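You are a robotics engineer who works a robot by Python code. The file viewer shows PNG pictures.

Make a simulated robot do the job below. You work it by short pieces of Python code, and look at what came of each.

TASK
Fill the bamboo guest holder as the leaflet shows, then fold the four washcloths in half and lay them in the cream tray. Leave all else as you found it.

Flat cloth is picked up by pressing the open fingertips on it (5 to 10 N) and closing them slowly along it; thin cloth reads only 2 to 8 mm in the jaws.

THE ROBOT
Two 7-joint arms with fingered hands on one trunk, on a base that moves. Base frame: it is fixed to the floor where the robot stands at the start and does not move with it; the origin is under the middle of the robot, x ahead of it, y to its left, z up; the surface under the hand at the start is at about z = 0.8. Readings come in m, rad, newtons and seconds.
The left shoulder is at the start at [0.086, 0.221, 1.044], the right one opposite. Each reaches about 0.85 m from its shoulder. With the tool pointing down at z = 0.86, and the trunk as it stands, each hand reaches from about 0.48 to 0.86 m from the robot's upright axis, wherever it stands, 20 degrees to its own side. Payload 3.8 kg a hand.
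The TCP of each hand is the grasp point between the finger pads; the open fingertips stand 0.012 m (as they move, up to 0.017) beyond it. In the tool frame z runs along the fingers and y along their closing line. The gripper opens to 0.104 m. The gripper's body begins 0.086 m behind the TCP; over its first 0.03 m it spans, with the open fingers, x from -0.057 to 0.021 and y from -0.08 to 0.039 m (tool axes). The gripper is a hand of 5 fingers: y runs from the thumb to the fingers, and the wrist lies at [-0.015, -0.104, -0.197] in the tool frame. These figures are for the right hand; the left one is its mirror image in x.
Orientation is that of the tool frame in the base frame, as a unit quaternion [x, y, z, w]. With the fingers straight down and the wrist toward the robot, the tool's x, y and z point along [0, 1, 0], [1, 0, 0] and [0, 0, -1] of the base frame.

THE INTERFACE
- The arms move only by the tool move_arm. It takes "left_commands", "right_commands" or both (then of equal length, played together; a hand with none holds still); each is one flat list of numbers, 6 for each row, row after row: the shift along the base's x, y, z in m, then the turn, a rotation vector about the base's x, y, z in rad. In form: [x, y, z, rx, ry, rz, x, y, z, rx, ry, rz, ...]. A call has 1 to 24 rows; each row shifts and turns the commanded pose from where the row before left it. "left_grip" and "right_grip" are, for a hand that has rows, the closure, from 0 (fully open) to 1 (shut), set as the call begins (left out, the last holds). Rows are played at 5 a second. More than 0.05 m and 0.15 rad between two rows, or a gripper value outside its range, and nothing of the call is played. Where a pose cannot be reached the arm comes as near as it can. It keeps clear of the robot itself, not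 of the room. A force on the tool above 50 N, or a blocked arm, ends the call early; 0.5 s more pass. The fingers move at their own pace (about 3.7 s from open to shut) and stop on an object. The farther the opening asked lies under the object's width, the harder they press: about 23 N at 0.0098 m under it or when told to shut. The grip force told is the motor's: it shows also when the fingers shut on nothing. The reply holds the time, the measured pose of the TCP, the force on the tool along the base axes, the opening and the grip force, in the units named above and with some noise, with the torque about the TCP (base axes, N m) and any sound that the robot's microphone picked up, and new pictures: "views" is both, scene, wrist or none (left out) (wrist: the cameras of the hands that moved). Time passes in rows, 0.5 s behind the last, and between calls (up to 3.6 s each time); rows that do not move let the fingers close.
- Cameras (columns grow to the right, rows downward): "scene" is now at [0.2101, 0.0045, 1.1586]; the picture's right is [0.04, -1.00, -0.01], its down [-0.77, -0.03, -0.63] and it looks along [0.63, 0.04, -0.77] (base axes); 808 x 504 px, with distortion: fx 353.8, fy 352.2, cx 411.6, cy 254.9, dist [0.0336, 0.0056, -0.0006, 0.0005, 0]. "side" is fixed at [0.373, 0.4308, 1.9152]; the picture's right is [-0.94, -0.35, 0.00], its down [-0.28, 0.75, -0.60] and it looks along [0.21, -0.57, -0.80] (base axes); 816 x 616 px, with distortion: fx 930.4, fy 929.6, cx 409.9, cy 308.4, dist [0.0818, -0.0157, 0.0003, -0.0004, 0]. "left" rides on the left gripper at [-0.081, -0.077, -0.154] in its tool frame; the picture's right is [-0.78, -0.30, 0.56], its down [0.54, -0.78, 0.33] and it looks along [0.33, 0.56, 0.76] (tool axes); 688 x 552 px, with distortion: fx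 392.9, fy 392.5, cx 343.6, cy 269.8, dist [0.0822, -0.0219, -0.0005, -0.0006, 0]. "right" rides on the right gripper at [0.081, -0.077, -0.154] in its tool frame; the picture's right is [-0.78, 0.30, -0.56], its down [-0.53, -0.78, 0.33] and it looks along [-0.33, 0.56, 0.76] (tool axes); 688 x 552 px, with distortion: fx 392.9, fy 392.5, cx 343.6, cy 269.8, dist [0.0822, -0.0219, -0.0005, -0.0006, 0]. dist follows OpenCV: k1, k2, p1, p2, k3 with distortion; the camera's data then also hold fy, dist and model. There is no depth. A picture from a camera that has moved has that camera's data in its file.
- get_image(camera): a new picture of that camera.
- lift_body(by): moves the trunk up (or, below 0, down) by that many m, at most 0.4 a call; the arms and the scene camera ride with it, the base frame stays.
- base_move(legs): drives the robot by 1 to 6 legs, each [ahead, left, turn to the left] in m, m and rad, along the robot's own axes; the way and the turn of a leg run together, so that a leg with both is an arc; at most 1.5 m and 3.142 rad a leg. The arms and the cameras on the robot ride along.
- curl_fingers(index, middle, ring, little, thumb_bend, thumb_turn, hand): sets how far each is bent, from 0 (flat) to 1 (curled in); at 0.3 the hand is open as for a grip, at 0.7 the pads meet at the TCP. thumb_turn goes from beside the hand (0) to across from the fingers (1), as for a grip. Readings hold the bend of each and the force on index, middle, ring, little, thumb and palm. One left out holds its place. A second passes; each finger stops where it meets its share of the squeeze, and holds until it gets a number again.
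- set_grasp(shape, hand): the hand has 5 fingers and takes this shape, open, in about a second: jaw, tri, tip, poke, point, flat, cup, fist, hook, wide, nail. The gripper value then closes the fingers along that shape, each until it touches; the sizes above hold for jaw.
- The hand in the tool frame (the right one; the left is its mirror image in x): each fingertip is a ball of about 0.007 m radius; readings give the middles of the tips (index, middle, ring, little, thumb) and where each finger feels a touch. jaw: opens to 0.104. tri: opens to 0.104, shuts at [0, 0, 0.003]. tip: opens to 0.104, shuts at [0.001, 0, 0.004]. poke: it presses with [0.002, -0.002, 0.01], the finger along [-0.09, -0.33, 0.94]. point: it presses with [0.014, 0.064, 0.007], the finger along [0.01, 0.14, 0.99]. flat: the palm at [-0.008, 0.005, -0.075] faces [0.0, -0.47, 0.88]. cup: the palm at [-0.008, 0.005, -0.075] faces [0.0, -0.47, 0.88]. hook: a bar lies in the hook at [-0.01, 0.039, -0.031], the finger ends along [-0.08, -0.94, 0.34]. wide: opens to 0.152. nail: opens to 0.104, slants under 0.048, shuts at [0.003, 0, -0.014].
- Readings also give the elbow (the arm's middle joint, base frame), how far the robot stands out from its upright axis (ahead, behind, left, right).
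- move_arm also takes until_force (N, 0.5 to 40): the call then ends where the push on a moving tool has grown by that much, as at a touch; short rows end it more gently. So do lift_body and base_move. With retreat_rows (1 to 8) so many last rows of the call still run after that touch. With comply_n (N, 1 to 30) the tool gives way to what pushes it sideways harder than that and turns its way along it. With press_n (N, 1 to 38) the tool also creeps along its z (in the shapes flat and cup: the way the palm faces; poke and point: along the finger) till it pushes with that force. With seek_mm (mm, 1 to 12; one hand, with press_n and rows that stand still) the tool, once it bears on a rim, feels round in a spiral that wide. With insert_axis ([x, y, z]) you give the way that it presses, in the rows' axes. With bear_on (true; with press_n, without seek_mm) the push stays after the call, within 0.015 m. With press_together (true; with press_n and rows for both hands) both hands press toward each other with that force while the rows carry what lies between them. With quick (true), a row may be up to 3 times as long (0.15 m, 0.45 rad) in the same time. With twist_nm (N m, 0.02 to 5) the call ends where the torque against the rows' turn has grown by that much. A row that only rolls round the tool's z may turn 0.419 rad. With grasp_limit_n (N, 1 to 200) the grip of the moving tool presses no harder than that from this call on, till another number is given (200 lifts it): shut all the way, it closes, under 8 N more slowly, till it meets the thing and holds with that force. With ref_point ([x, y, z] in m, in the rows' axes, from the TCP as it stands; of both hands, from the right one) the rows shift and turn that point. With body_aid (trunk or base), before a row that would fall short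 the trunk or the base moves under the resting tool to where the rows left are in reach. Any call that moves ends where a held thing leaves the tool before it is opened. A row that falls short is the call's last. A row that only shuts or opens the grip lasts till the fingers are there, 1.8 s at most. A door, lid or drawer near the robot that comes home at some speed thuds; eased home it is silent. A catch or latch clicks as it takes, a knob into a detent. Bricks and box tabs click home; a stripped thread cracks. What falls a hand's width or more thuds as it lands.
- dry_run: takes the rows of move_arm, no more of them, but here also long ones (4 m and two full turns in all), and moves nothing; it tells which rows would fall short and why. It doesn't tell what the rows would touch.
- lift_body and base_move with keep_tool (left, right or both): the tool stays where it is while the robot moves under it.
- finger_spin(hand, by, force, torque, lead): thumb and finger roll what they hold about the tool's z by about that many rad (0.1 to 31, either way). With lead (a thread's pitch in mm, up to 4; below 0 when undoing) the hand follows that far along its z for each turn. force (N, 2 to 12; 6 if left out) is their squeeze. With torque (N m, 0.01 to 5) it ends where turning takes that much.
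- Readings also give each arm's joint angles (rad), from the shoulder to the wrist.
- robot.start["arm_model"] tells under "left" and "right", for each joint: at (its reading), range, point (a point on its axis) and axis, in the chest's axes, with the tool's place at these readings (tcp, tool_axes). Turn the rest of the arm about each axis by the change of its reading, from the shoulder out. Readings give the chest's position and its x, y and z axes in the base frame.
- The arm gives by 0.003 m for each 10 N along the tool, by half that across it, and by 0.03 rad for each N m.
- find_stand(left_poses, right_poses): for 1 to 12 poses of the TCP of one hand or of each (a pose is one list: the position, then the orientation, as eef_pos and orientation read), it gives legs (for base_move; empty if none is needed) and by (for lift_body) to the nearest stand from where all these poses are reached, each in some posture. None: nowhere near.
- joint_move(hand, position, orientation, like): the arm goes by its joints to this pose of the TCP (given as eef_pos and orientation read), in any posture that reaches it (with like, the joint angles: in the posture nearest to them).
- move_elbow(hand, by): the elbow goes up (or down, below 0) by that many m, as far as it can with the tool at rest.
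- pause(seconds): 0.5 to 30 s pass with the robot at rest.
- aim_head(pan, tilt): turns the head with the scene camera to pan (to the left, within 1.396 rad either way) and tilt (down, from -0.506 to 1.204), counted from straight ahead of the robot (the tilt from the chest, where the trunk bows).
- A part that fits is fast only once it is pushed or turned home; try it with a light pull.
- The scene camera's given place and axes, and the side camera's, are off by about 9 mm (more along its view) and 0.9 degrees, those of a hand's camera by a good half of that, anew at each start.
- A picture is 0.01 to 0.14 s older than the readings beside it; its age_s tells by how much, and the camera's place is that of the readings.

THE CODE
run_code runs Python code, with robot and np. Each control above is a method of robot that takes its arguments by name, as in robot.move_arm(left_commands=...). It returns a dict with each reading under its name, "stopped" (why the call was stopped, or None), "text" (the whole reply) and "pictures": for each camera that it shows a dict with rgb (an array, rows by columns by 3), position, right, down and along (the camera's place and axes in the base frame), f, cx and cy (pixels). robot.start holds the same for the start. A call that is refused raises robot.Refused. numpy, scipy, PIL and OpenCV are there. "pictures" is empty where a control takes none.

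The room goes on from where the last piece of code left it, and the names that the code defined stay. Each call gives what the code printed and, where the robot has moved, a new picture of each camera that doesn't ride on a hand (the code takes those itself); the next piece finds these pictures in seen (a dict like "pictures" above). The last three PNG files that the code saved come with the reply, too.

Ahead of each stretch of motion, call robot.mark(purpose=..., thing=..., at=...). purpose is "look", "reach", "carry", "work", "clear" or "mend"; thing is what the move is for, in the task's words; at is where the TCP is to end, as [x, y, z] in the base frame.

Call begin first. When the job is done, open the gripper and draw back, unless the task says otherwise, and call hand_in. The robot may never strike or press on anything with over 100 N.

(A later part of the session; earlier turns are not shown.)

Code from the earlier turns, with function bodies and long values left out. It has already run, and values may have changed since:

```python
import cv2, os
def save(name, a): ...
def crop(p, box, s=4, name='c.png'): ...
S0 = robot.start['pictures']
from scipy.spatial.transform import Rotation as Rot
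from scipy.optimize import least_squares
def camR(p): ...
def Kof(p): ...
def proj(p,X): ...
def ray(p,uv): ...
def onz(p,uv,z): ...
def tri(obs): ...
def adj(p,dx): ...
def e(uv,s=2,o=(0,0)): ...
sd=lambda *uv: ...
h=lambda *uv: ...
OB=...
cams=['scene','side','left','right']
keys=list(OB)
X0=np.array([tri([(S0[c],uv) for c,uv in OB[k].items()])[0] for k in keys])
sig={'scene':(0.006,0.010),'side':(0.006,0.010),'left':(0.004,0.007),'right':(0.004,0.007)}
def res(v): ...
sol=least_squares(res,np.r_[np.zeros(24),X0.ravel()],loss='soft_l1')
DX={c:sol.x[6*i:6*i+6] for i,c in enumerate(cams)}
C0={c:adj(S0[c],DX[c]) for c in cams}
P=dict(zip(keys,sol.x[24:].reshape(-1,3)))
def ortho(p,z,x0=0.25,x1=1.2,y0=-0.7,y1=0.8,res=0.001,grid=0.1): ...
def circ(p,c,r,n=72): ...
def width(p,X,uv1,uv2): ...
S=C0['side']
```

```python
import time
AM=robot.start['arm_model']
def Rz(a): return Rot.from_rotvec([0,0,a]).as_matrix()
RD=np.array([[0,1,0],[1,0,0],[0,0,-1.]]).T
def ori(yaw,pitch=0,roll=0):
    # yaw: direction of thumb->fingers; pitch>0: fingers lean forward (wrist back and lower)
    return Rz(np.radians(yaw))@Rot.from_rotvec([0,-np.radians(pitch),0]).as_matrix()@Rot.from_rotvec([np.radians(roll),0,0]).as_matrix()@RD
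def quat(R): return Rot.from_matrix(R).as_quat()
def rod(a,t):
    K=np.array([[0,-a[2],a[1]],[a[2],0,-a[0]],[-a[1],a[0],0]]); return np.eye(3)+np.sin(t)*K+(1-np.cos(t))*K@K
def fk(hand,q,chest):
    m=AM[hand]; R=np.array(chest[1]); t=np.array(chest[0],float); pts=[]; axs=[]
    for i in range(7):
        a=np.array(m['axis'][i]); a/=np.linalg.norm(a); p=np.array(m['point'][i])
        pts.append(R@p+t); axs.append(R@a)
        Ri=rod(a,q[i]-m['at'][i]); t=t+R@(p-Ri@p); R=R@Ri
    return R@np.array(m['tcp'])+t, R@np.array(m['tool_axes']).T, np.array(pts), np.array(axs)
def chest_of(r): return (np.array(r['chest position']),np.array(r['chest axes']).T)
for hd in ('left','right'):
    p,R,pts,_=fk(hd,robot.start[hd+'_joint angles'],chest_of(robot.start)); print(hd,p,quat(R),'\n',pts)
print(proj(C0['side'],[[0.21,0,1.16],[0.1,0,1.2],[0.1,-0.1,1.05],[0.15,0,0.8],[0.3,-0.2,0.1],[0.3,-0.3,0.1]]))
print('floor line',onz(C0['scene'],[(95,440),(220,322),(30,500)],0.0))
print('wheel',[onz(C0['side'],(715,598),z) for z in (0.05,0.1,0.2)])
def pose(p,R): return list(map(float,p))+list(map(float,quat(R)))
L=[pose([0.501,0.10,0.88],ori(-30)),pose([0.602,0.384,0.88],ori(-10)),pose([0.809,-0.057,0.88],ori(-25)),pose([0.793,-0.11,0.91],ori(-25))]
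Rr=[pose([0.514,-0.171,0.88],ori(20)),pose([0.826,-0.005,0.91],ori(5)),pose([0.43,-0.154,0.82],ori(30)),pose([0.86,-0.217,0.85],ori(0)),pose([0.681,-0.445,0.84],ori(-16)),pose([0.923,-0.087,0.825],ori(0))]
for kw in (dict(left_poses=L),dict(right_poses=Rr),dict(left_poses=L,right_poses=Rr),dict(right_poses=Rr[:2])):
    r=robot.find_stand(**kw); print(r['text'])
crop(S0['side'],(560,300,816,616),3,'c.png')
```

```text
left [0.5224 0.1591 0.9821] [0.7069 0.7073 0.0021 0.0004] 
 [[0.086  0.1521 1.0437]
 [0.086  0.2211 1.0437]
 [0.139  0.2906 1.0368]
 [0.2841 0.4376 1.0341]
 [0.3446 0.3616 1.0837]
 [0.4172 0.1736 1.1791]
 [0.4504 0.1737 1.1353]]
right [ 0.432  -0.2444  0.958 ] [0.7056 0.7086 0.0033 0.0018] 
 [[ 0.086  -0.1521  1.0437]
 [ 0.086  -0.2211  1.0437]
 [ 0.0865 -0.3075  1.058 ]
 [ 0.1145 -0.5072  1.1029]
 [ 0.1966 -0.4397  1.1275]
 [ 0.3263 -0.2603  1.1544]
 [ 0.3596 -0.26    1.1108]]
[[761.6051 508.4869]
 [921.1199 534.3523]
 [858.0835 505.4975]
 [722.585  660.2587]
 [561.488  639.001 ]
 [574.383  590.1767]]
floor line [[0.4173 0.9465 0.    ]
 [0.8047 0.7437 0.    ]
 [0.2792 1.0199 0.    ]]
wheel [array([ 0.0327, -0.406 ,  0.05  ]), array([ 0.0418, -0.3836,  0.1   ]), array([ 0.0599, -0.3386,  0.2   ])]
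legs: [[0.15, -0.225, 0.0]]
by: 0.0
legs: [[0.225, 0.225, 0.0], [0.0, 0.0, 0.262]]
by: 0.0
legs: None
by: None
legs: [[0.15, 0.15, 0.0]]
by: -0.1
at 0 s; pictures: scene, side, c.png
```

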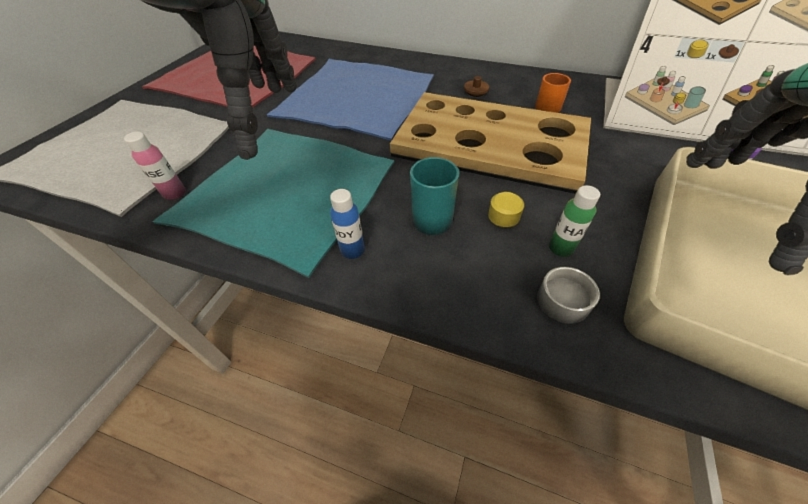

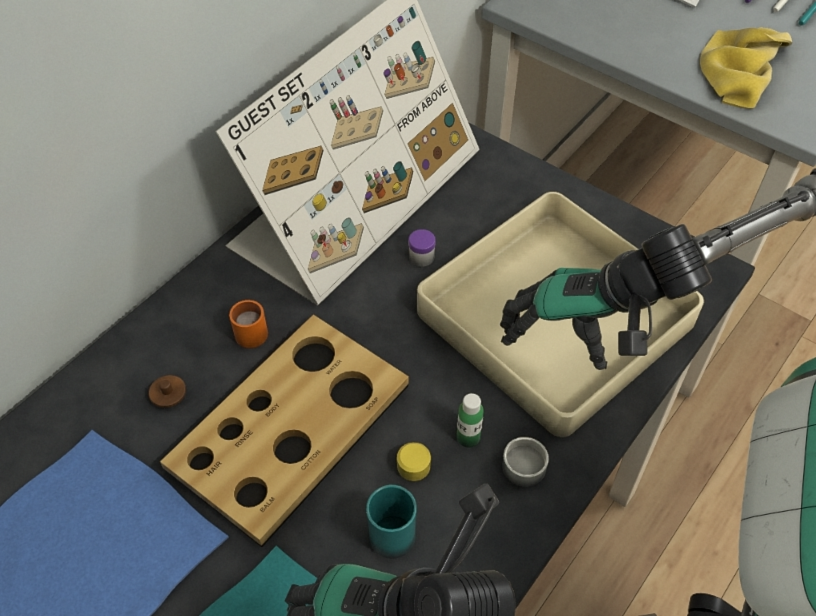

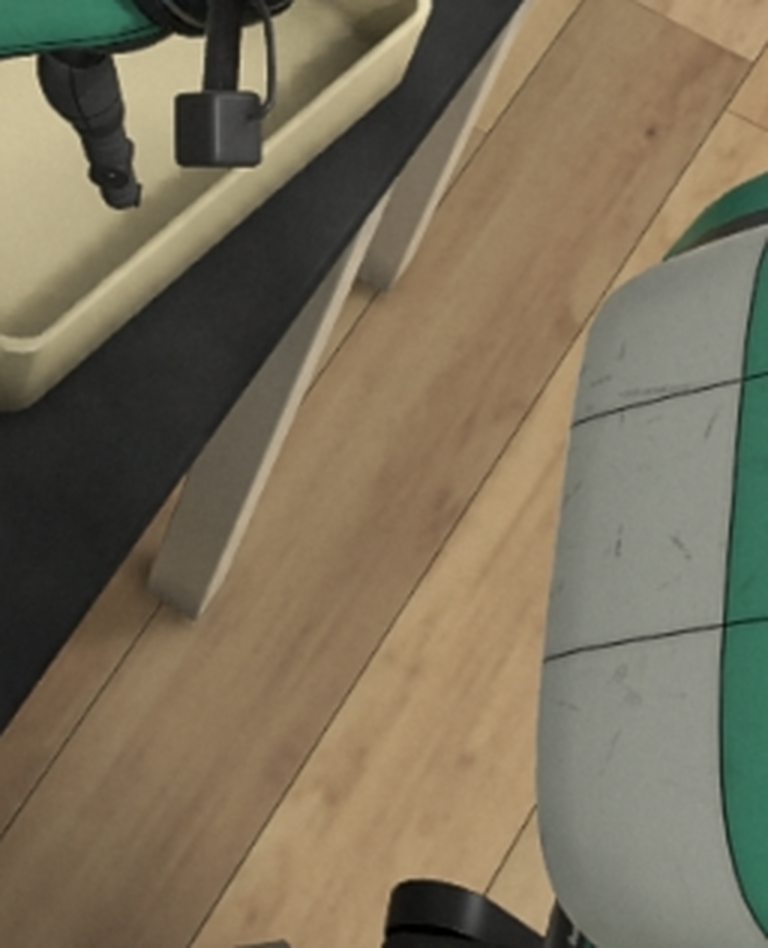

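```python
robot.mark(purpose='look',thing='gap between robot, table and wall',at=robot.start['right_eef_pos'])
r=robot.aim_head(pan=0.045,tilt=1.15)
print(r['text'])
pd=r['pictures']['scene']; print({k:v for k,v in pd.items() if k!='rgb'})
crop(pd,(0,0,808,504),2,'c.png')
```

```text
time: 1.4
left_eef_pos: [0.5225, 0.1594, 0.9817]
left_orientation: [0.707, 0.708, 0.002, 0.001]
left_contact_force: [0.0, 0.0, 0.0]
left_wrist_torque: [0.0, -0.01, 0.0]
left_opening: 0.1036
left_finger_force: 0.0
left_shape: jaw
left_bend: [0.3, 0.3, 0.3, 0.3, 0.3, 0.97]
left_finger forces: [0.1, 0.0, 0.0, 0.0, 0.0, 0.1]
left_fingertips: [[-0.0054, 0.0576, 0.0037], [0.0109, 0.0593, 0.005], [0.028, 0.0599, -0.0008], [0.0428, 0.0569, -0.0189], [-0.0003, -0.0585, 0.002]]
left_joint angles: [1.712, 0.916, -1.0, 2.101, 1.141, -1.717, 1.019]
left_elbow: [0.2838, 0.4381, 1.0341]
right_eef_pos: [0.4322, -0.2444, 0.9576]
right_orientation: [0.705, 0.709, 0.003, 0.002]
right_contact_force: [0.0, 0.0, 0.0]
right_wrist_torque: [0.0, -0.01, 0.01]
right_opening: 0.1036
right_finger_force: 0.1
right_shape: jaw
right_bend: [0.3, 0.3, 0.3, 0.3, 0.3, 0.97]
right_finger forces: [0.1, 0.1, 0.0, 0.0, 0.0, 0.0]
right_fingertips: [[0.006, 0.0582, 0.0027], [-0.0111, 0.0584, 0.004], [-0.0282, 0.0593, 0.0005], [-0.0428, 0.0568, -0.0198], [-0.0001, -0.0591, 0.002]]
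right_joint angles: [0.244, 1.735, 0.431, 2.452, 1.457, -1.307, 0.981]
right_elbow: [0.114, -0.507, 1.1029]
trunk travel left (down, up): [-0.134, 0.322]
robot x, y, heading: [0.0031, -0.0002, -0.001]
stands out: [0.6, 0.32, 0.51, 0.58]
chest position: [0.0478, -0.0, 1.0541]
chest axes: [[0.9636, 0.0, -0.2674], [0.0, 1.0, 0.0], [0.2674, 0.0, 0.9636]]
head pan, tilt: [0.045, 1.152]
{'position': array([0.1655, 0.0029, 1.1243]), 'right': array([ 0.0435, -0.999 , -0.0121]), 'down': array([-0.988 , -0.0413, -0.1486]), 'along': array([ 0.148 ,  0.0184, -0.9888]), 'f': 353.8, 'cx': 411.6, 'cy': 254.9, 'fy': 352.2, 'dist': array([ 0.0336,  0.0056, -0.0006,  0.0005,  0.    ]), 'model': 'radial', 'age_s': 0.034}
at 1 s; pictures: scene, side, c.png
```

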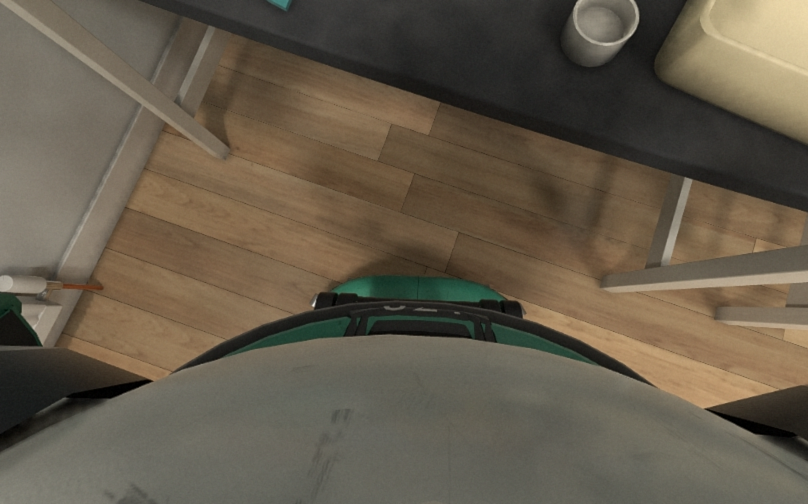

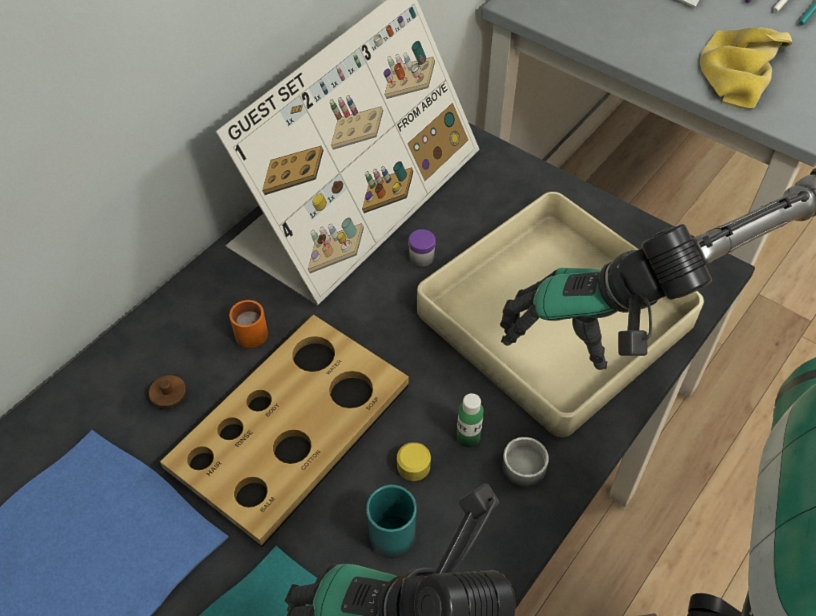

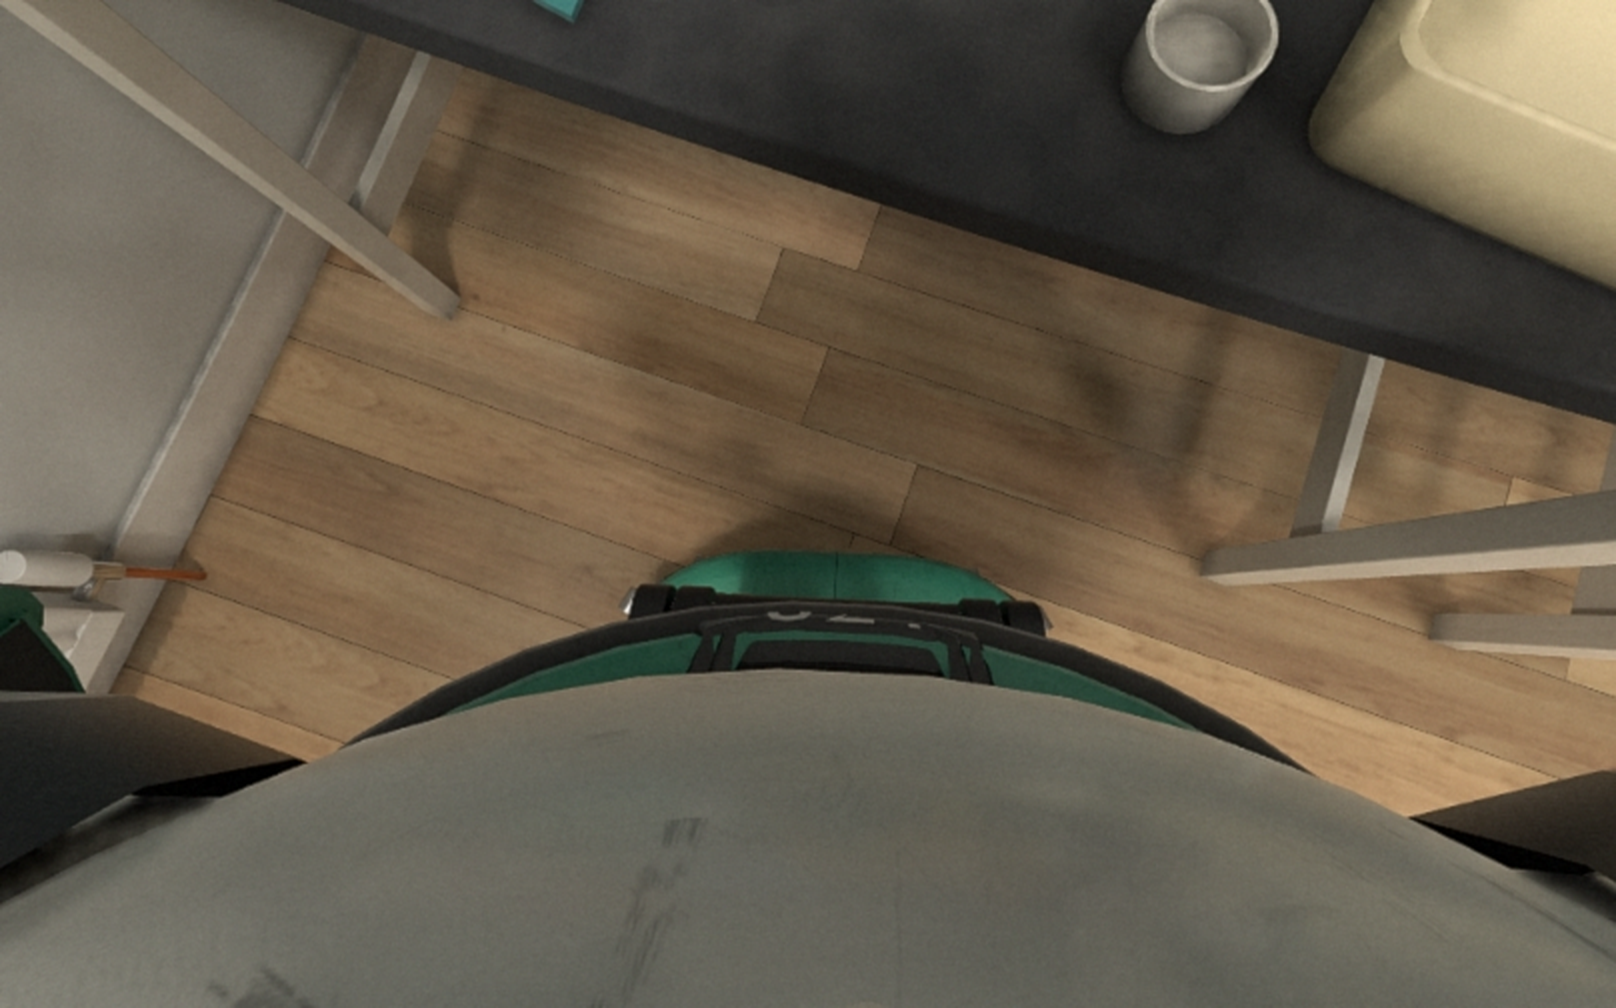

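```python
TH=np.radians(-16.6)
def uv(p): p=np.array(p,float); return np.array([p[0]*np.cos(TH)+p[1]*np.sin(TH), -p[0]*np.sin(TH)+p[1]*np.cos(TH)])
def xy(u,v): return np.array([u*np.cos(TH)-v*np.sin(TH), u*np.sin(TH)+v*np.cos(TH)])
for n,px,z in [('wall',(250,420),0),('wall',(120,680),0),('wall',(440,115),0),('lfoot',(455,305),0),('rfoot',(1205,565),0),('rfoot2',(1432,628),0),('roller',(205,574),0),('edge',(800,185),0.775),('edge',(1400,362),0.775),('edge',(400,42),0.775),('basefront',(835,552),0.25),('wheel',(625,600),0.12),('wheel',(1050,618),0.12)]:
    X=onz(pd,h(*px),z); print(n,X,uv(X))
print('tray top corner',tri([(adj(pd,DX['scene']),h(1412,55)),(C0['scene'],h(1310,605)),(C0['right'],h(392,838))]))
print('dish',tri([(adj(pd,DX['scene']),h(1212,28)),(C0['side'],OB['dishtop']['side']),(C0['right'],OB['dishtop']['right'])]))
LO={hd:np.array(AM[hd]['range'])[:,0]+0.04 for hd in AM}; HI={hd:np.array(AM[hd]['range'])[:,1]-0.04 for hd in AM}
def ik(hand,p,R,chest,q0,iters=80):
    q=np.array(q0,float); mid=(LO[hand]+HI[hand])/2; rg=(HI[hand]-LO[hand])
    for it in range(iters):
        pp,RR,pts,axs=fk(hand,q,chest)
        er=np.r_[p-pp, 0.25*Rot.from_matrix(R@RR.T).as_rotvec()]
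        if np.linalg.norm(er)<2e-4: break
        J=np.r_[np.cross(axs,pp-pts).T,0.25*axs.T]
        w=np.ones(7)
        for _ in range(3):
            Jw=J*w; dq=w*(Jw.T@np.linalg.solve(Jw@Jw.T+2e-4*np.eye(6),er))
            bl=((q<=LO[hand]+1e-6)&(dq<0))|((q>=HI[hand]-1e-6)&(dq>0))
            if not bl.any(): break
            w[bl]=0
        m=np.abs(dq).max()
        if m>0.25: dq*=0.25/m
        q=np.clip(q+dq,LO[hand],HI[hand])
    return q,np.linalg.norm(er),pts
CH0=chest_of(robot.start); B0=np.array(robot.start['robot x, y, heading'])
def chest_at(x,y,hdg,ch=CH0,b=B0):
    R=Rz(hdg-b[2]); return (R@(ch[0]-[b[0],b[1],0])+[x,y,0], R@ch[1])
Q0={hd:np.array(robot.start[hd+'_joint angles']) for hd in AM}
ITEM=dict(green=(0.514,-0.1708,0.88),blue=(0.501,0.1003,0.88),pink=(0.601,0.3837,0.88),dish=(0.4306,-0.1537,0.825),cup=(0.5588,-0.003,0.87),orange=(0.8604,-0.2173,0.848),balm=(0.681,-0.4445,0.838),soap=(0.5667,-0.1022,0.825),lid=(0.9229,-0.0873,0.826))
for k in ('HAIR','RINSE','BODY'): ITEM[k]=(*P[k][:2],0.92)
for k in ('WATER','BALM','COTTON','SOAP'): ITEM[k]=(*P[k][:2],0.87)
def table(ch):
    for k,p in ITEM.items():
        s=k.ljust(7)
        for hd in ('left','right'):
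            ok=[]
            for yaw in range(-105,91,15):
                q,er,pts=ik(hd,np.array(p),ori(yaw),ch,Q0[hd],40)
                if er<1e-3: ok.append(yaw)
            s+=f' {hd}: {(ok[0],ok[-1],len(ok)) if ok else None}'.ljust(28)
        print(s)
t=time.time()
for u0,v0 in ((0.15,0.12),):
    print(u0,v0); table(chest_at(*xy(u0,v0),TH))
print('start'); table(CH0); print(time.time()-t)
```

```text
wall [0.4427 0.9571 0.    ] [0.1508 1.0437]
wall [0.0278 1.0779 0.    ] [-0.2813  1.0409]
wall [0.9983 0.7163 0.    ] [0.7521 0.9716]
lfoot [0.6558 0.6545 0.    ] [0.4415 0.8146]
rfoot [ 0.2717 -0.5748  0.    ] [ 0.4246 -0.4732]
rfoot2 [ 0.1912 -0.9019  0.    ] [ 0.4409 -0.8097]
roller [0.1921 0.9846 0.    ] [-0.0972  0.9984]
edge [0.3929 0.0297 0.775 ] [0.368  0.1407]
edge [ 0.3044 -0.2734  0.775 ] [ 0.3698 -0.1751]
edge [0.4655 0.2501 0.775 ] [0.3746 0.3726]
basefront [0.2445 0.0029 0.25  ] [0.2335 0.0727]
wheel [0.1758 0.2958 0.12  ] [0.0839 0.3337]
wheel [ 0.1767 -0.2997  0.12  ] [ 0.255  -0.2367]
tray top corner (array([ 0.3981, -0.2183,  0.8538]), [2.7173981882009035, 3.4766182060724, 2.618467758243232])
dish (array([ 0.4309, -0.1542,  0.8297]), [0.8799896707891177, 0.6948316030669011, 1.12504565490211])
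0.15 0.12
green   left: (-105, 45, 11)        right: (-75, 90, 6)        
blue    left: (60, 60, 1)           right: None                
pink    left: (-105, -30, 6)        right: None                
dish    left: (-105, 30, 10)        right: (90, 90, 1)         
cup     left: (-105, 90, 11)        right: (30, 90, 5)         
orange  left: (-45, -15, 3)         right: None                
balm    left: None                  right: (-105, 75, 13)      
soap    left: (-105, 75, 13)        right: (-30, 90, 9)        
lid     left: (-60, 15, 6)          right: None                
HAIR    left: (-105, 90, 14)        right: None                
RINSE   left: (-105, 75, 13)        right: None                
BODY    left: (-105, 60, 12)        right: None                
WATER   left: (-105, 30, 10)        right: (-15, 60, 6)        
BALM    left: (-105, 90, 14)        right: None                
COTTON  left: (-105, 90, 14)        right: None                
SOAP    left: (-105, 60, 12)        right: (-30, 90, 9)        
start
green   left: (-105, 30, 10)        right: (-75, 90, 12)       
blue    left: (-105, 90, 14)        right: None                
pink    left: (-105, 90, 14)        right: None                
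dish    left: (-105, 45, 11)        right: (-75, 90, 9)        
cup     left: (-105, 90, 14)        right: (30, 60, 3)         
orange  left: None                  right: None                
balm    left: None                  right: (-75, 45, 9)        
soap    left: (-105, 60, 12)        right: (-15, 90, 8)        
lid     left: None                  right: None                
HAIR    left: None                  right: None                
RINSE   left: None                  right: None                
BODY    left: None                  right: None                
WATER   left: None                  right: None                
BALM    left: (-45, 30, 6)          right: None                
COTTON  left: (-60, 15, 6)          right: None                
SOAP    left: (-45, -15, 3)         right: (-15, 60, 6)        
9.050308227539062
at 1 s; pictures: none, as the robot has not moved
```

```python
def reach_at(hand,poses,stand):
    # poses as they'd be seen from 'stand' (x,y,heading), mapped to the present stand
    b=np.array(LAST['robot x, y, heading']); Rm=Rz(b[2]-stand[2])
    pl=[pose(Rm@(np.array(p)-[stand[0],stand[1],0])+[b[0],b[1],0],Rm@R) for p,R in poses]
    r=robot.find_stand(**{hand+'_poses':pl})
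    return r['legs'] is not None and len(r['legs'])==0 and abs(r['by'])<1e-6
LAST=r
Q0['right']=Q0['left'].copy()
for u0,v0 in ((0.15,0.12),(0.15,0.17)):
    print(u0,v0); table(chest_at(*xy(u0,v0),TH))
st=(*xy(0.15,0.14),TH); t=time.time()
for hd,k,yaws in [('left','pink',(-60,-30,0,30)),('left','dish',(-90,-75,-60)),('right','dish',(30,60,90)),('left','cup',(-75,-60,-45)),('right','cup',(15,45,60)),('right','HAIR',(-15,0,15)),('right','orange',(-15,0)),('right','balm',(-60,-40,-15)),('right','BALM',(-15,15)),('left','lid',(-45,-30,-15)),('right','soap',(0,30,60)),('left','WATER',(-75,-50)),('left','SOAP',(-75,-50))]:
    print(hd,k,[(y,reach_at(hd,[(ITEM[k],ori(y))],st)) for y in yaws])
print(time.time()-t)
```

```text
0.15 0.12
green   left: (-105, 45, 11)        right: (-105, 90, 8)       
blue    left: (60, 60, 1)           right: (-75, 90, 12)       
pink    left: (-105, -30, 6)        right: None                
dish    left: (-105, 30, 10)        right: (90, 90, 1)         
cup     left: (-105, 90, 11)        right: (-105, 90, 14)      
orange  left: (-45, -15, 3)         right: (-60, 45, 8)        
balm    left: None                  right: (-105, 75, 13)      
soap    left: (-105, 75, 13)        right: (-105, 90, 14)      
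lid     left: (-60, 15, 6)          right: None                
HAIR    left: (-105, 90, 14)        right: (-45, 60, 8)        
RINSE   left: (-105, 75, 13)        right: (-75, 75, 11)       
BODY    left: (-105, 60, 12)        right: (-90, 90, 13)       
WATER   left: (-105, 30, 10)        right: (-105, 90, 14)      
BALM    left: (-105, 90, 14)        right: (-75, 90, 12)       
COTTON  left: (-105, 90, 14)        right: (-105, 90, 14)      
SOAP    left: (-105, 60, 12)        right: (-105, 90, 14)      
0.15 0.17
green   left: (-105, 15, 9)         right: (-105, 90, 7)       
blue    left: (45, 60, 2)           right: (-90, 90, 12)       
pink    left: (-105, -45, 5)        right: None                
dish    left: (-105, -15, 7)        right: (90, 90, 1)         
cup     left: (-105, 90, 14)        right: (-105, 90, 14)      
orange  left: None                  right: (-75, 45, 9)        
balm    left: None                  right: (-105, 60, 12)      
soap    left: (-105, 60, 12)        right: (-105, 90, 12)      
lid     left: (-45, 0, 4)           right: (-30, 15, 4)        
HAIR    left: (-105, 75, 13)        right: (-75, 75, 11)       
RINSE   left: (-105, 60, 12)        right: (-90, 90, 13)       
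BODY    left: (-105, 45, 11)        right: (-105, 90, 14)      
WATER   left: (-105, 0, 8)          right: (-105, 90, 14)      
BALM    left: (-105, 90, 14)        right: (-105, 90, 14)      
COTTON  left: (-105, 90, 14)        right: (-105, 90, 14)      
SOAP    left: (-105, 30, 10)        right: (-105, 90, 14)      
left pink [(-60, True), (-30, True), (0, False), (30, False)]
left dish [(-90, True), (-75, True), (-60, True)]
right dish [(30, False), (60, False), (90, True)]
left cup [(-75, True), (-60, True), (-45, True)]
right cup [(15, True), (45, True), (60, True)]
right HAIR [(-15, False), (0, False), (15, False)]
right orange [(-15, False), (0, False)]
right balm [(-60, True), (-40, True), (-15, True)]
right BALM [(-15, True), (15, True)]
left lid [(-45, False), (-30, False), (-15, False)]
right soap [(0, True), (30, True), (60, True)]
left WATER [(-75, False), (-50, False)]
left SOAP [(-75, True), (-50, True)]
4.096250772476196
at 1 s; pictures: scene, side
```

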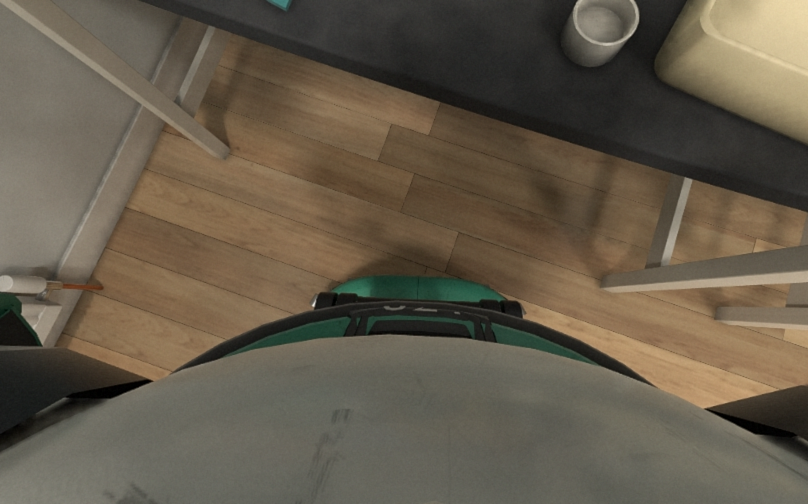

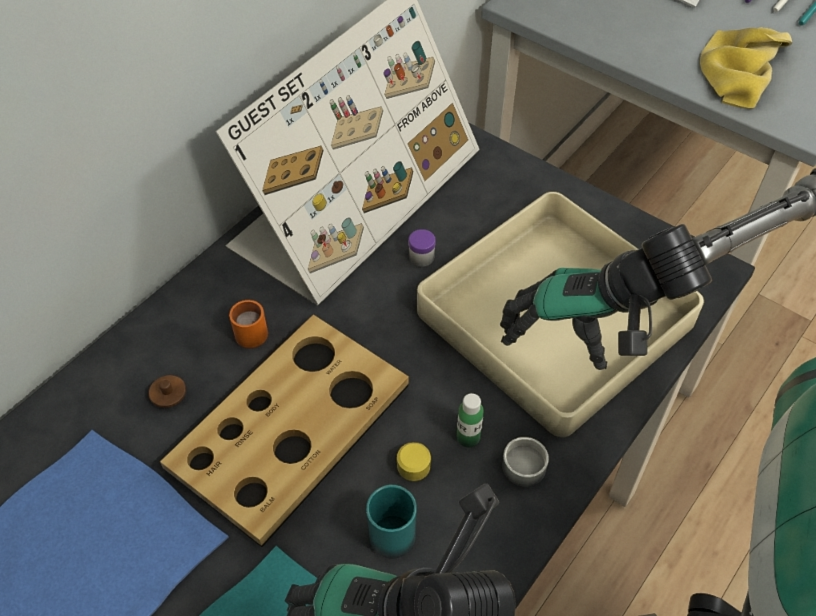

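```python
def cur(hand,r=None):
    r=r or LAST
    return np.array(r[hand+'_eef_pos']), Rot.from_quat(r[hand+'_orientation']).as_matrix()
def rows_of(hand,poses,start=None):
    p,R=start or cur(hand); out=[]
    for p2,R2 in poses:
        out+=list(np.array(p2)-p)+list(Rot.from_matrix(R2@R.T).as_rotvec()); p,R=np.array(p2),R2
    return [float(x) for x in out]
def dry(hand,poses):
    return robot.dry_run(**{hand+'_commands':rows_of(hand,poses)})['text']
for x in (0.74,0.77,0.79,0.81,0.83,0.86,0.89,0.92):
    print(x,'L',dry('left',[((x,0.22,0.83),ori(0))]))
for x in (0.74,0.79):
    print(x,'R',dry('right',[((x,-0.22,0.83),ori(0))]))
print(dry('right',[((0.643,0.09,0.92),ori(15))]))
```

```text
0.74 L every row is in reach
left fingertips at the last pose, as now bent (base frame): [[0.798, 0.214, 0.827], [0.799, 0.231, 0.826], [0.8, 0.248, 0.83], [0.797, 0.263, 0.849], [0.681, 0.22, 0.828]]
0.77 L every row is in reach
left fingertips at the last pose, as now bent (base frame): [[0.828, 0.214, 0.827], [0.829, 0.231, 0.826], [0.83, 0.248, 0.83], [0.827, 0.263, 0.849], [0.711, 0.22, 0.828]]
0.79 L every row is in reach
left fingertips at the last pose, as now bent (base frame): [[0.848, 0.214, 0.827], [0.849, 0.231, 0.826], [0.85, 0.248, 0.83], [0.847, 0.263, 0.849], [0.731, 0.22, 0.828]]
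0.81 L every row is in reach
left fingertips at the last pose, as now bent (base frame): [[0.868, 0.214, 0.827], [0.869, 0.231, 0.826], [0.87, 0.248, 0.83], [0.867, 0.263, 0.849], [0.751, 0.22, 0.828]]
0.83 L left hand would fall short: row 1 (row 1: the arm is stretched; short by 0.019 m and 0.0 rad; the last pose is in reach with the trunk moved by -0.05 m; with body_aid the robot looks for a place from which the rows are in reach)
left fingertips at the last pose, as now bent (base frame): [[0.888, 0.214, 0.827], [0.889, 0.231, 0.826], [0.89, 0.248, 0.83], [0.887, 0.263, 0.849], [0.771, 0.22, 0.828]]
0.86 L left hand would fall short: row 1 (row 1: the arm is stretched; short by 0.052 m and 0.0 rad; no clear posture reaches the last pose from here; it does with the base 0.1 m ahead and 0.0 to the left; with body_aid the robot looks for a place from which the rows are in reach)
left fingertips at the last pose, as now bent (base frame): [[0.918, 0.214, 0.827], [0.919, 0.231, 0.826], [0.92, 0.248, 0.83], [0.917, 0.263, 0.849], [0.801, 0.22, 0.828]]
0.89 L left hand would fall short: row 1 (row 1: the arm is stretched; short by 0.084 m and 0.0 rad; no clear posture reaches the last pose from here; it does with the base 0.2 m ahead and 0.0 to the left; with body_aid the robot looks for a place from which the rows are in reach)
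left fingertips at the last pose, as now bent (base frame): [[0.948, 0.214, 0.827], [0.949, 0.231, 0.826], [0.95, 0.248, 0.83], [0.947, 0.263, 0.849], [0.831, 0.22, 0.828]]
0.92 L left hand would fall short: row 1 (row 1: the arm is stretched; short by 0.115 m and 0.0 rad; no clear posture reaches the last pose from here; it does with the base 0.2 m ahead and 0.0 to the left; with body_aid the robot looks for a place from which the rows are in reach)
left fingertips at the last pose, as now bent (base frame): [[0.978, 0.214, 0.827], [0.979, 0.231, 0.826], [0.98, 0.248, 0.83], [0.977, 0.263, 0.849], [0.861, 0.22, 0.828]]
0.74 R every row is in reach
right fingertips at the last pose, as now bent (base frame): [[0.798, -0.214, 0.827], [0.799, -0.231, 0.826], [0.799, -0.248, 0.83], [0.797, -0.263, 0.849], [0.681, -0.22, 0.828]]
0.79 R right hand would fall short: row 1 (row 1: joint 1, 2 at its end (1 is at the shoulder); short by 0.037 m and 0.0 rad; another posture of the arm reaches the last pose; with body_aid the robot looks for a place from which the rows are in reach)
right fingertips at the last pose, as now bent (base frame): [[0.848, -0.214, 0.827], [0.849, -0.231, 0.826], [0.849, -0.248, 0.83], [0.847, -0.263, 0.849], [0.731, -0.22, 0.828]]
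right hand would fall short: row 1 (row 1: joint 2 at its end (1 is at the shoulder); short by 0.134 m and 0.087 rad; another posture of the arm reaches the last pose; with body_aid the robot looks for a place from which the rows are in reach)
right fingertips at the last pose, as now bent (base frame): [[0.697, 0.111, 0.917], [0.703, 0.095, 0.916], [0.707, 0.078, 0.92], [0.709, 0.063, 0.939], [0.586, 0.075, 0.918]]
at 1 s; pictures: scene, side
```

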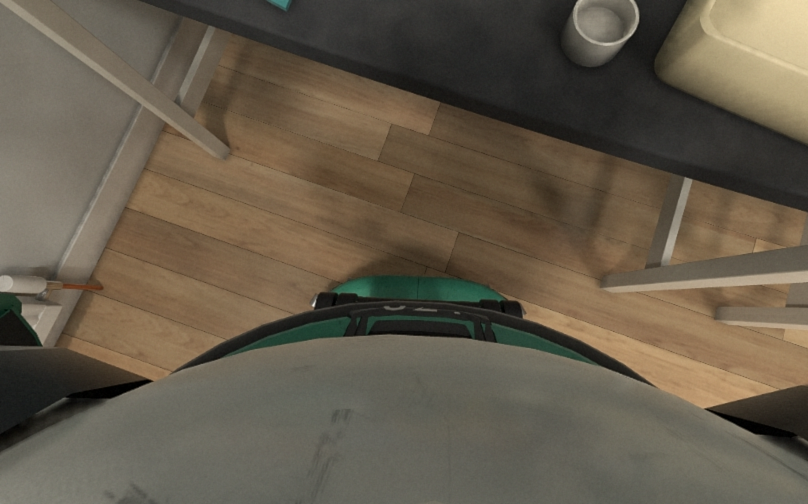

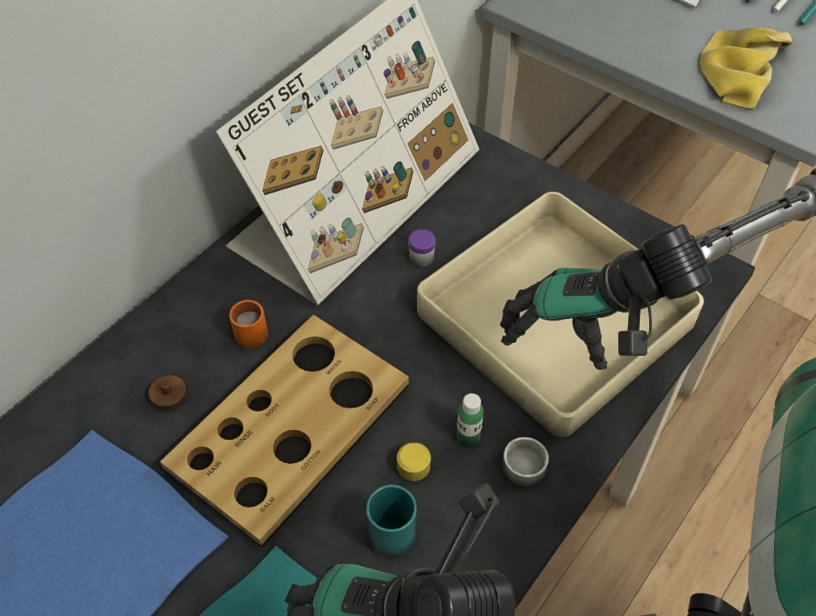

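```python
from scipy.spatial.transform import Slerp
def dense(start,wps,blend):
    pts=[np.array(start[0],float)]+[np.array(w[0],float) for w in wps]
    Rs=Rot.from_matrix([start[1]]+[w[1] for w in wps])
    rv=np.array([(R*Rs[0].inv()).as_rotvec() for R in Rs])
    W=np.c_[np.array(pts),rv*0.33]; out=[W[0]]
    bl=np.broadcast_to(blend,(max(len(W)-2,0),)) if np.ndim(blend)==0 else blend
    for i in range(1,len(W)-1):
        a,b,c=W[i-1],W[i],W[i+1]; la=np.linalg.norm(b-a)+1e-9; lc=np.linalg.norm(c-b)+1e-9
        da=min(bl[i-1],la*(0.8 if i==1 else 0.5)); dc=min(bl[i-1],lc*(0.8 if i==len(W)-2 else 0.5))
        p0=b+(a-b)*da/la; p2=b+(c-b)*dc/lc
        for t in np.linspace(0,1,15): out.append((1-t)**2*p0+2*t*(1-t)*b+t*t*p2)
    out.append(W[-1]); out=np.array(out)
    s=np.r_[0,np.cumsum(np.linalg.norm(np.diff(out,axis=0),axis=1)+1e-12)]
    return out,s,Rs[0]
def steps(n,vmax,v0,v1,acc):
    i=np.arange(n); return np.minimum(vmax,np.minimum(v0+acc*i,v1+acc*0.7*(n-1-i)))
def plan(start,wps,blend=0.04,vmax=0.042,v0=0.014,v1=0.008,acc=0.014,n=None):
    out,s,R0=dense(start,wps,blend); L=s[-1]
    m=1
    while steps(m,vmax,v0,v1,acc).sum()<L: m+=1
    n=max(n or 0,m); st=steps(n,vmax,v0,v1,acc); ss=np.cumsum(st)/st.sum()*L
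    W=np.array([np.interp(ss,s,out[:,j]) for j in range(6)]).T
    return [(w[:3],(Rot.from_rotvec(w[3:]/0.33)*R0).as_matrix()) for w in W]
def brief(r,hands=('left','right')):
    s='t=%.1f stopped=%s'%(r['time'],r['stopped'])
    for hd in hands:
        p,R=cur(hd,r); yv=R[:,1]
        s+='\n %s p=%s yaw=%.1f zax=%s F=%s open=%.4f grip=%.1f ff=%s elb=%s'%(hd,p,np.degrees(np.arctan2(yv[1],yv[0])),np.round(R[:,2],3),r[hd+'_contact_force'],r[hd+'_opening'],r[hd+'_finger_force'],r[hd+'_finger forces'],np.round(r[hd+'_elbow'],2))
    known=('time','left_','right_','trunk travel','robot x','stands out','chest ','head pan')
    ex=[l for l in r['text'].split('\n') if l and not l.startswith(known)]
    if ex: s+='\n '+' | '.join(ex)
    print(s)
def upd(r,hands=('left','right'),show=True):
    global LAST
    if 'left_eef_pos' in r: LAST=r
    if show: brief(r,hands)
    return r
def mkplan(left=None,right=None,**pk):
    W={k:v for k,v in (('left',left),('right',right)) if v is not None}
    PL={k:plan(cur(k),v,**pk) for k,v in W.items()}
    n=max(len(v) for v in PL.values()); pk2=dict(pk); pk2['n']=n
    return {k:plan(cur(k),v,**pk2) for k,v in W.items()}
def check(PL):
    n=len(next(iter(PL.values()))); idx=np.unique(np.linspace(0,n-1,min(n,24)).round().astype(int))
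    t=robot.dry_run(**{k+'_commands':rows_of(k,[v[i] for i in idx]) for k,v in PL.items()})['text']
    return t.split('\n')[0] if 'every row is in reach' in t else t
def go(left=None,right=None,lg=None,rg=None,pk={},test=True,hold=0,**kw):
    PL=mkplan(left,right,**pk)
    if test:
        t=check(PL)
        if 'every row is in reach' not in t or 'fall short' in t: raise RuntimeError(t)
    RW={k:rows_of(k,v)+[0.0]*6*hold for k,v in PL.items()}; n=len(next(iter(RW.values())))//6
    for i in range(0,n,24):
        a={k+'_commands':v[6*i:6*(i+24)] for k,v in RW.items()}
        if i==0:
            if lg is not None: a['left_grip']=float(lg)
            if rg is not None: a['right_grip']=float(rg)
        r=robot.move_arm(**a,**kw)
        if r['stopped']: break
    return upd(r,list(PL))
def G(op): return float(np.clip(1-op/0.104,0,1))
def pic(c):
    r=robot.get_image(camera=c); return r['pictures'][c]
qr0=np.array(LAST['right_joint angles'])
for zt in (0.94,):
  for seed in (Q0['left'],np.array([1.3,1.0,-0.8,2.1,1.1,-1.5,1.0]),np.array([1.0,1.1,-0.5,2.1,1.1,-1.5,1.0])):
    q,er,pts=ik('right',np.array([0.514,-0.171,zt]),ori(20),CH0,seed)
    print(q,er,pts[3])
    print(np.array([np.r_[fk('right',qr0+(q-qr0)*t,CH0)[0],fk('right',qr0+(q-qr0)*t,CH0)[1][:,2]] for t in np.linspace(0,1,6)]))
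```

```text
[ 1.5606  1.0904 -0.9632  2.1525  1.2629 -1.4251  0.6442] 1.4649175642606303e-05 [ 0.241  -0.4689  1.0167]
[[ 0.432  -0.2444  0.958   0.0072  0.0021 -1.    ]
 [ 0.4477 -0.2651  0.9563  0.0165  0.0748 -0.997 ]
 [ 0.4642 -0.2634  0.9494  0.0121  0.133  -0.991 ]
 [ 0.4823 -0.2417  0.9427 -0.0022  0.1519 -0.9884]
 [ 0.4994 -0.2074  0.9395 -0.013   0.1111 -0.9937]
 [ 0.514  -0.171   0.94    0.      0.     -1.    ]]
[ 1.3965  1.0221 -0.7751  2.1526  1.2026 -1.5154  0.6123] 5.674846135188736e-06 [ 0.2485 -0.4595  0.9898]
[[ 0.432  -0.2444  0.958   0.0072  0.0021 -1.    ]
 [ 0.4479 -0.2675  0.9565  0.0185  0.0654 -0.9977]
 [ 0.4642 -0.2686  0.949   0.014   0.1166 -0.9931]
 [ 0.4823 -0.2488  0.9414 -0.0008  0.1342 -0.9909]
 [ 0.4997 -0.2134  0.938  -0.0123  0.099  -0.995 ]
 [ 0.514  -0.171   0.94    0.     -0.     -1.    ]]
[ 1.2557  0.9261 -0.6053  2.1527  1.128  -1.6188  0.568 ] 1.9899380298109312e-05 [ 0.2569 -0.4444  0.9596]
[[ 0.432  -0.2444  0.958   0.0072  0.0021 -1.    ]
 [ 0.4482 -0.2703  0.9568  0.0218  0.0569 -0.9981]
 [ 0.4644 -0.2741  0.9484  0.0173  0.1021 -0.9946]
 [ 0.4824 -0.2556  0.9396  0.0013  0.1186 -0.9929]
 [ 0.5001 -0.2189  0.936  -0.0115  0.0883 -0.996 ]
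 [ 0.514  -0.171   0.94    0.     -0.     -1.    ]]
at 1 s; pictures: none, as the robot has not moved
```

```python
robot.mark(purpose='reach',thing='green HAIR bottle',at=[0.514,-0.171,0.852])
r=robot.aim_head(pan=0.0,tilt=0.72)
r=upd(robot.set_grasp(shape='tri',hand='right'),['right']); print(r['right_fingertips'],r['right_bend'])
r=upd(robot.joint_move(hand='right',position=[0.514,-0.171,0.935],orientation=list(map(float,quat(ori(20)))),like=[1.5,1.08,-0.9,2.15,1.25,-1.45,0.63]),['right']); print(r['right_joint angles'])
robot.mark(purpose='reach',thing='blue BODY bottle',at=[0.501,0.100,0.852])
r=upd(robot.set_grasp(shape='tri',hand='left'),['left'])
r=go(left=[((0.501,0.1003,0.935),ori(-20))],lg=G(0.075))
print(r['left_fingertips'],r['left_bend'],r['chest position'],r['robot x, y, heading'])
pl,pr,ps=pic('left'),pic('right'),pic('scene'); V1=dict(left=pl,right=pr,scene=ps,r=LAST)
crop(pl,(0,0,688,552),2,'l.png'); crop(pr,(0,0,688,552),2,'r.png')
```

```text
t=3.5 stopped=None
 right p=[ 0.4322 -0.2444  0.9576] yaw=0.3 zax=[ 0.007  0.001 -1.   ] F=[0.1, -0.1, 0.1] open=0.1021 grip=0.1 ff=[0.1, 0.0, 0.0, 0.0, 0.0, 0.0] elb=[ 0.11 -0.51  1.1 ]
[[0.0089, 0.0583, 0.0033], [-0.0095, 0.059, 0.0038], [-0.025, -0.0077, -0.0512], [-0.0367, -0.0087, -0.0558], [-0.0001, -0.0591, 0.002]] [0.31, 0.3, 0.92, 0.92, 0.3, 0.97]
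t=6.3 stopped=None
 right p=[ 0.5137 -0.1711  0.9347] yaw=20.1 zax=[-0.001 -0.002 -1.   ] F=[-0.2, -0.1, -0.2] open=0.1021 grip=0.1 ff=[0.0, 0.1, 0.0, 0.0, 0.0, 0.0] elb=[ 0.24 -0.47  1.01]
[1.494, 1.075, -0.902, 2.157, 1.237, -1.443, 0.634]
t=7.2 stopped=None
 left p=[0.5227 0.1594 0.9813] yaw=0.1 zax=[ 0.004  0.001 -1.   ] F=[-0.1, 0.3, 0.3] open=0.1021 grip=0.0 ff=[0.0, 0.0, 0.1, 0.0, 0.1, 0.0] elb=[0.28 0.44 1.03]
t=9.0 stopped=None
 left p=[0.5011 0.1001 0.9352] yaw=-20.1 zax=[ 0.002  0.004 -1.   ] F=[-0.1, 0.3, 0.1] open=0.0755 grip=0.1 ff=[0.0, 0.1, 0.0, 0.0, 0.0, 0.0] elb=[0.29 0.43 1.01]
 left joints allow a turn about the tool's z of: [3.491, -2.618]
[[-0.0089, 0.0442, 0.0037], [0.0095, 0.0445, 0.0035], [0.0256, -0.0068, -0.055], [0.0368, -0.0088, -0.0621], [0.0003, -0.0451, 0.003]] [0.41, 0.41, 0.95, 0.96, 0.41, 0.99] [0.0479, -0.0, 1.054] [0.0031, -0.0002, -0.001]
at 9 s; pictures: scene, side, l.png, r.png
```

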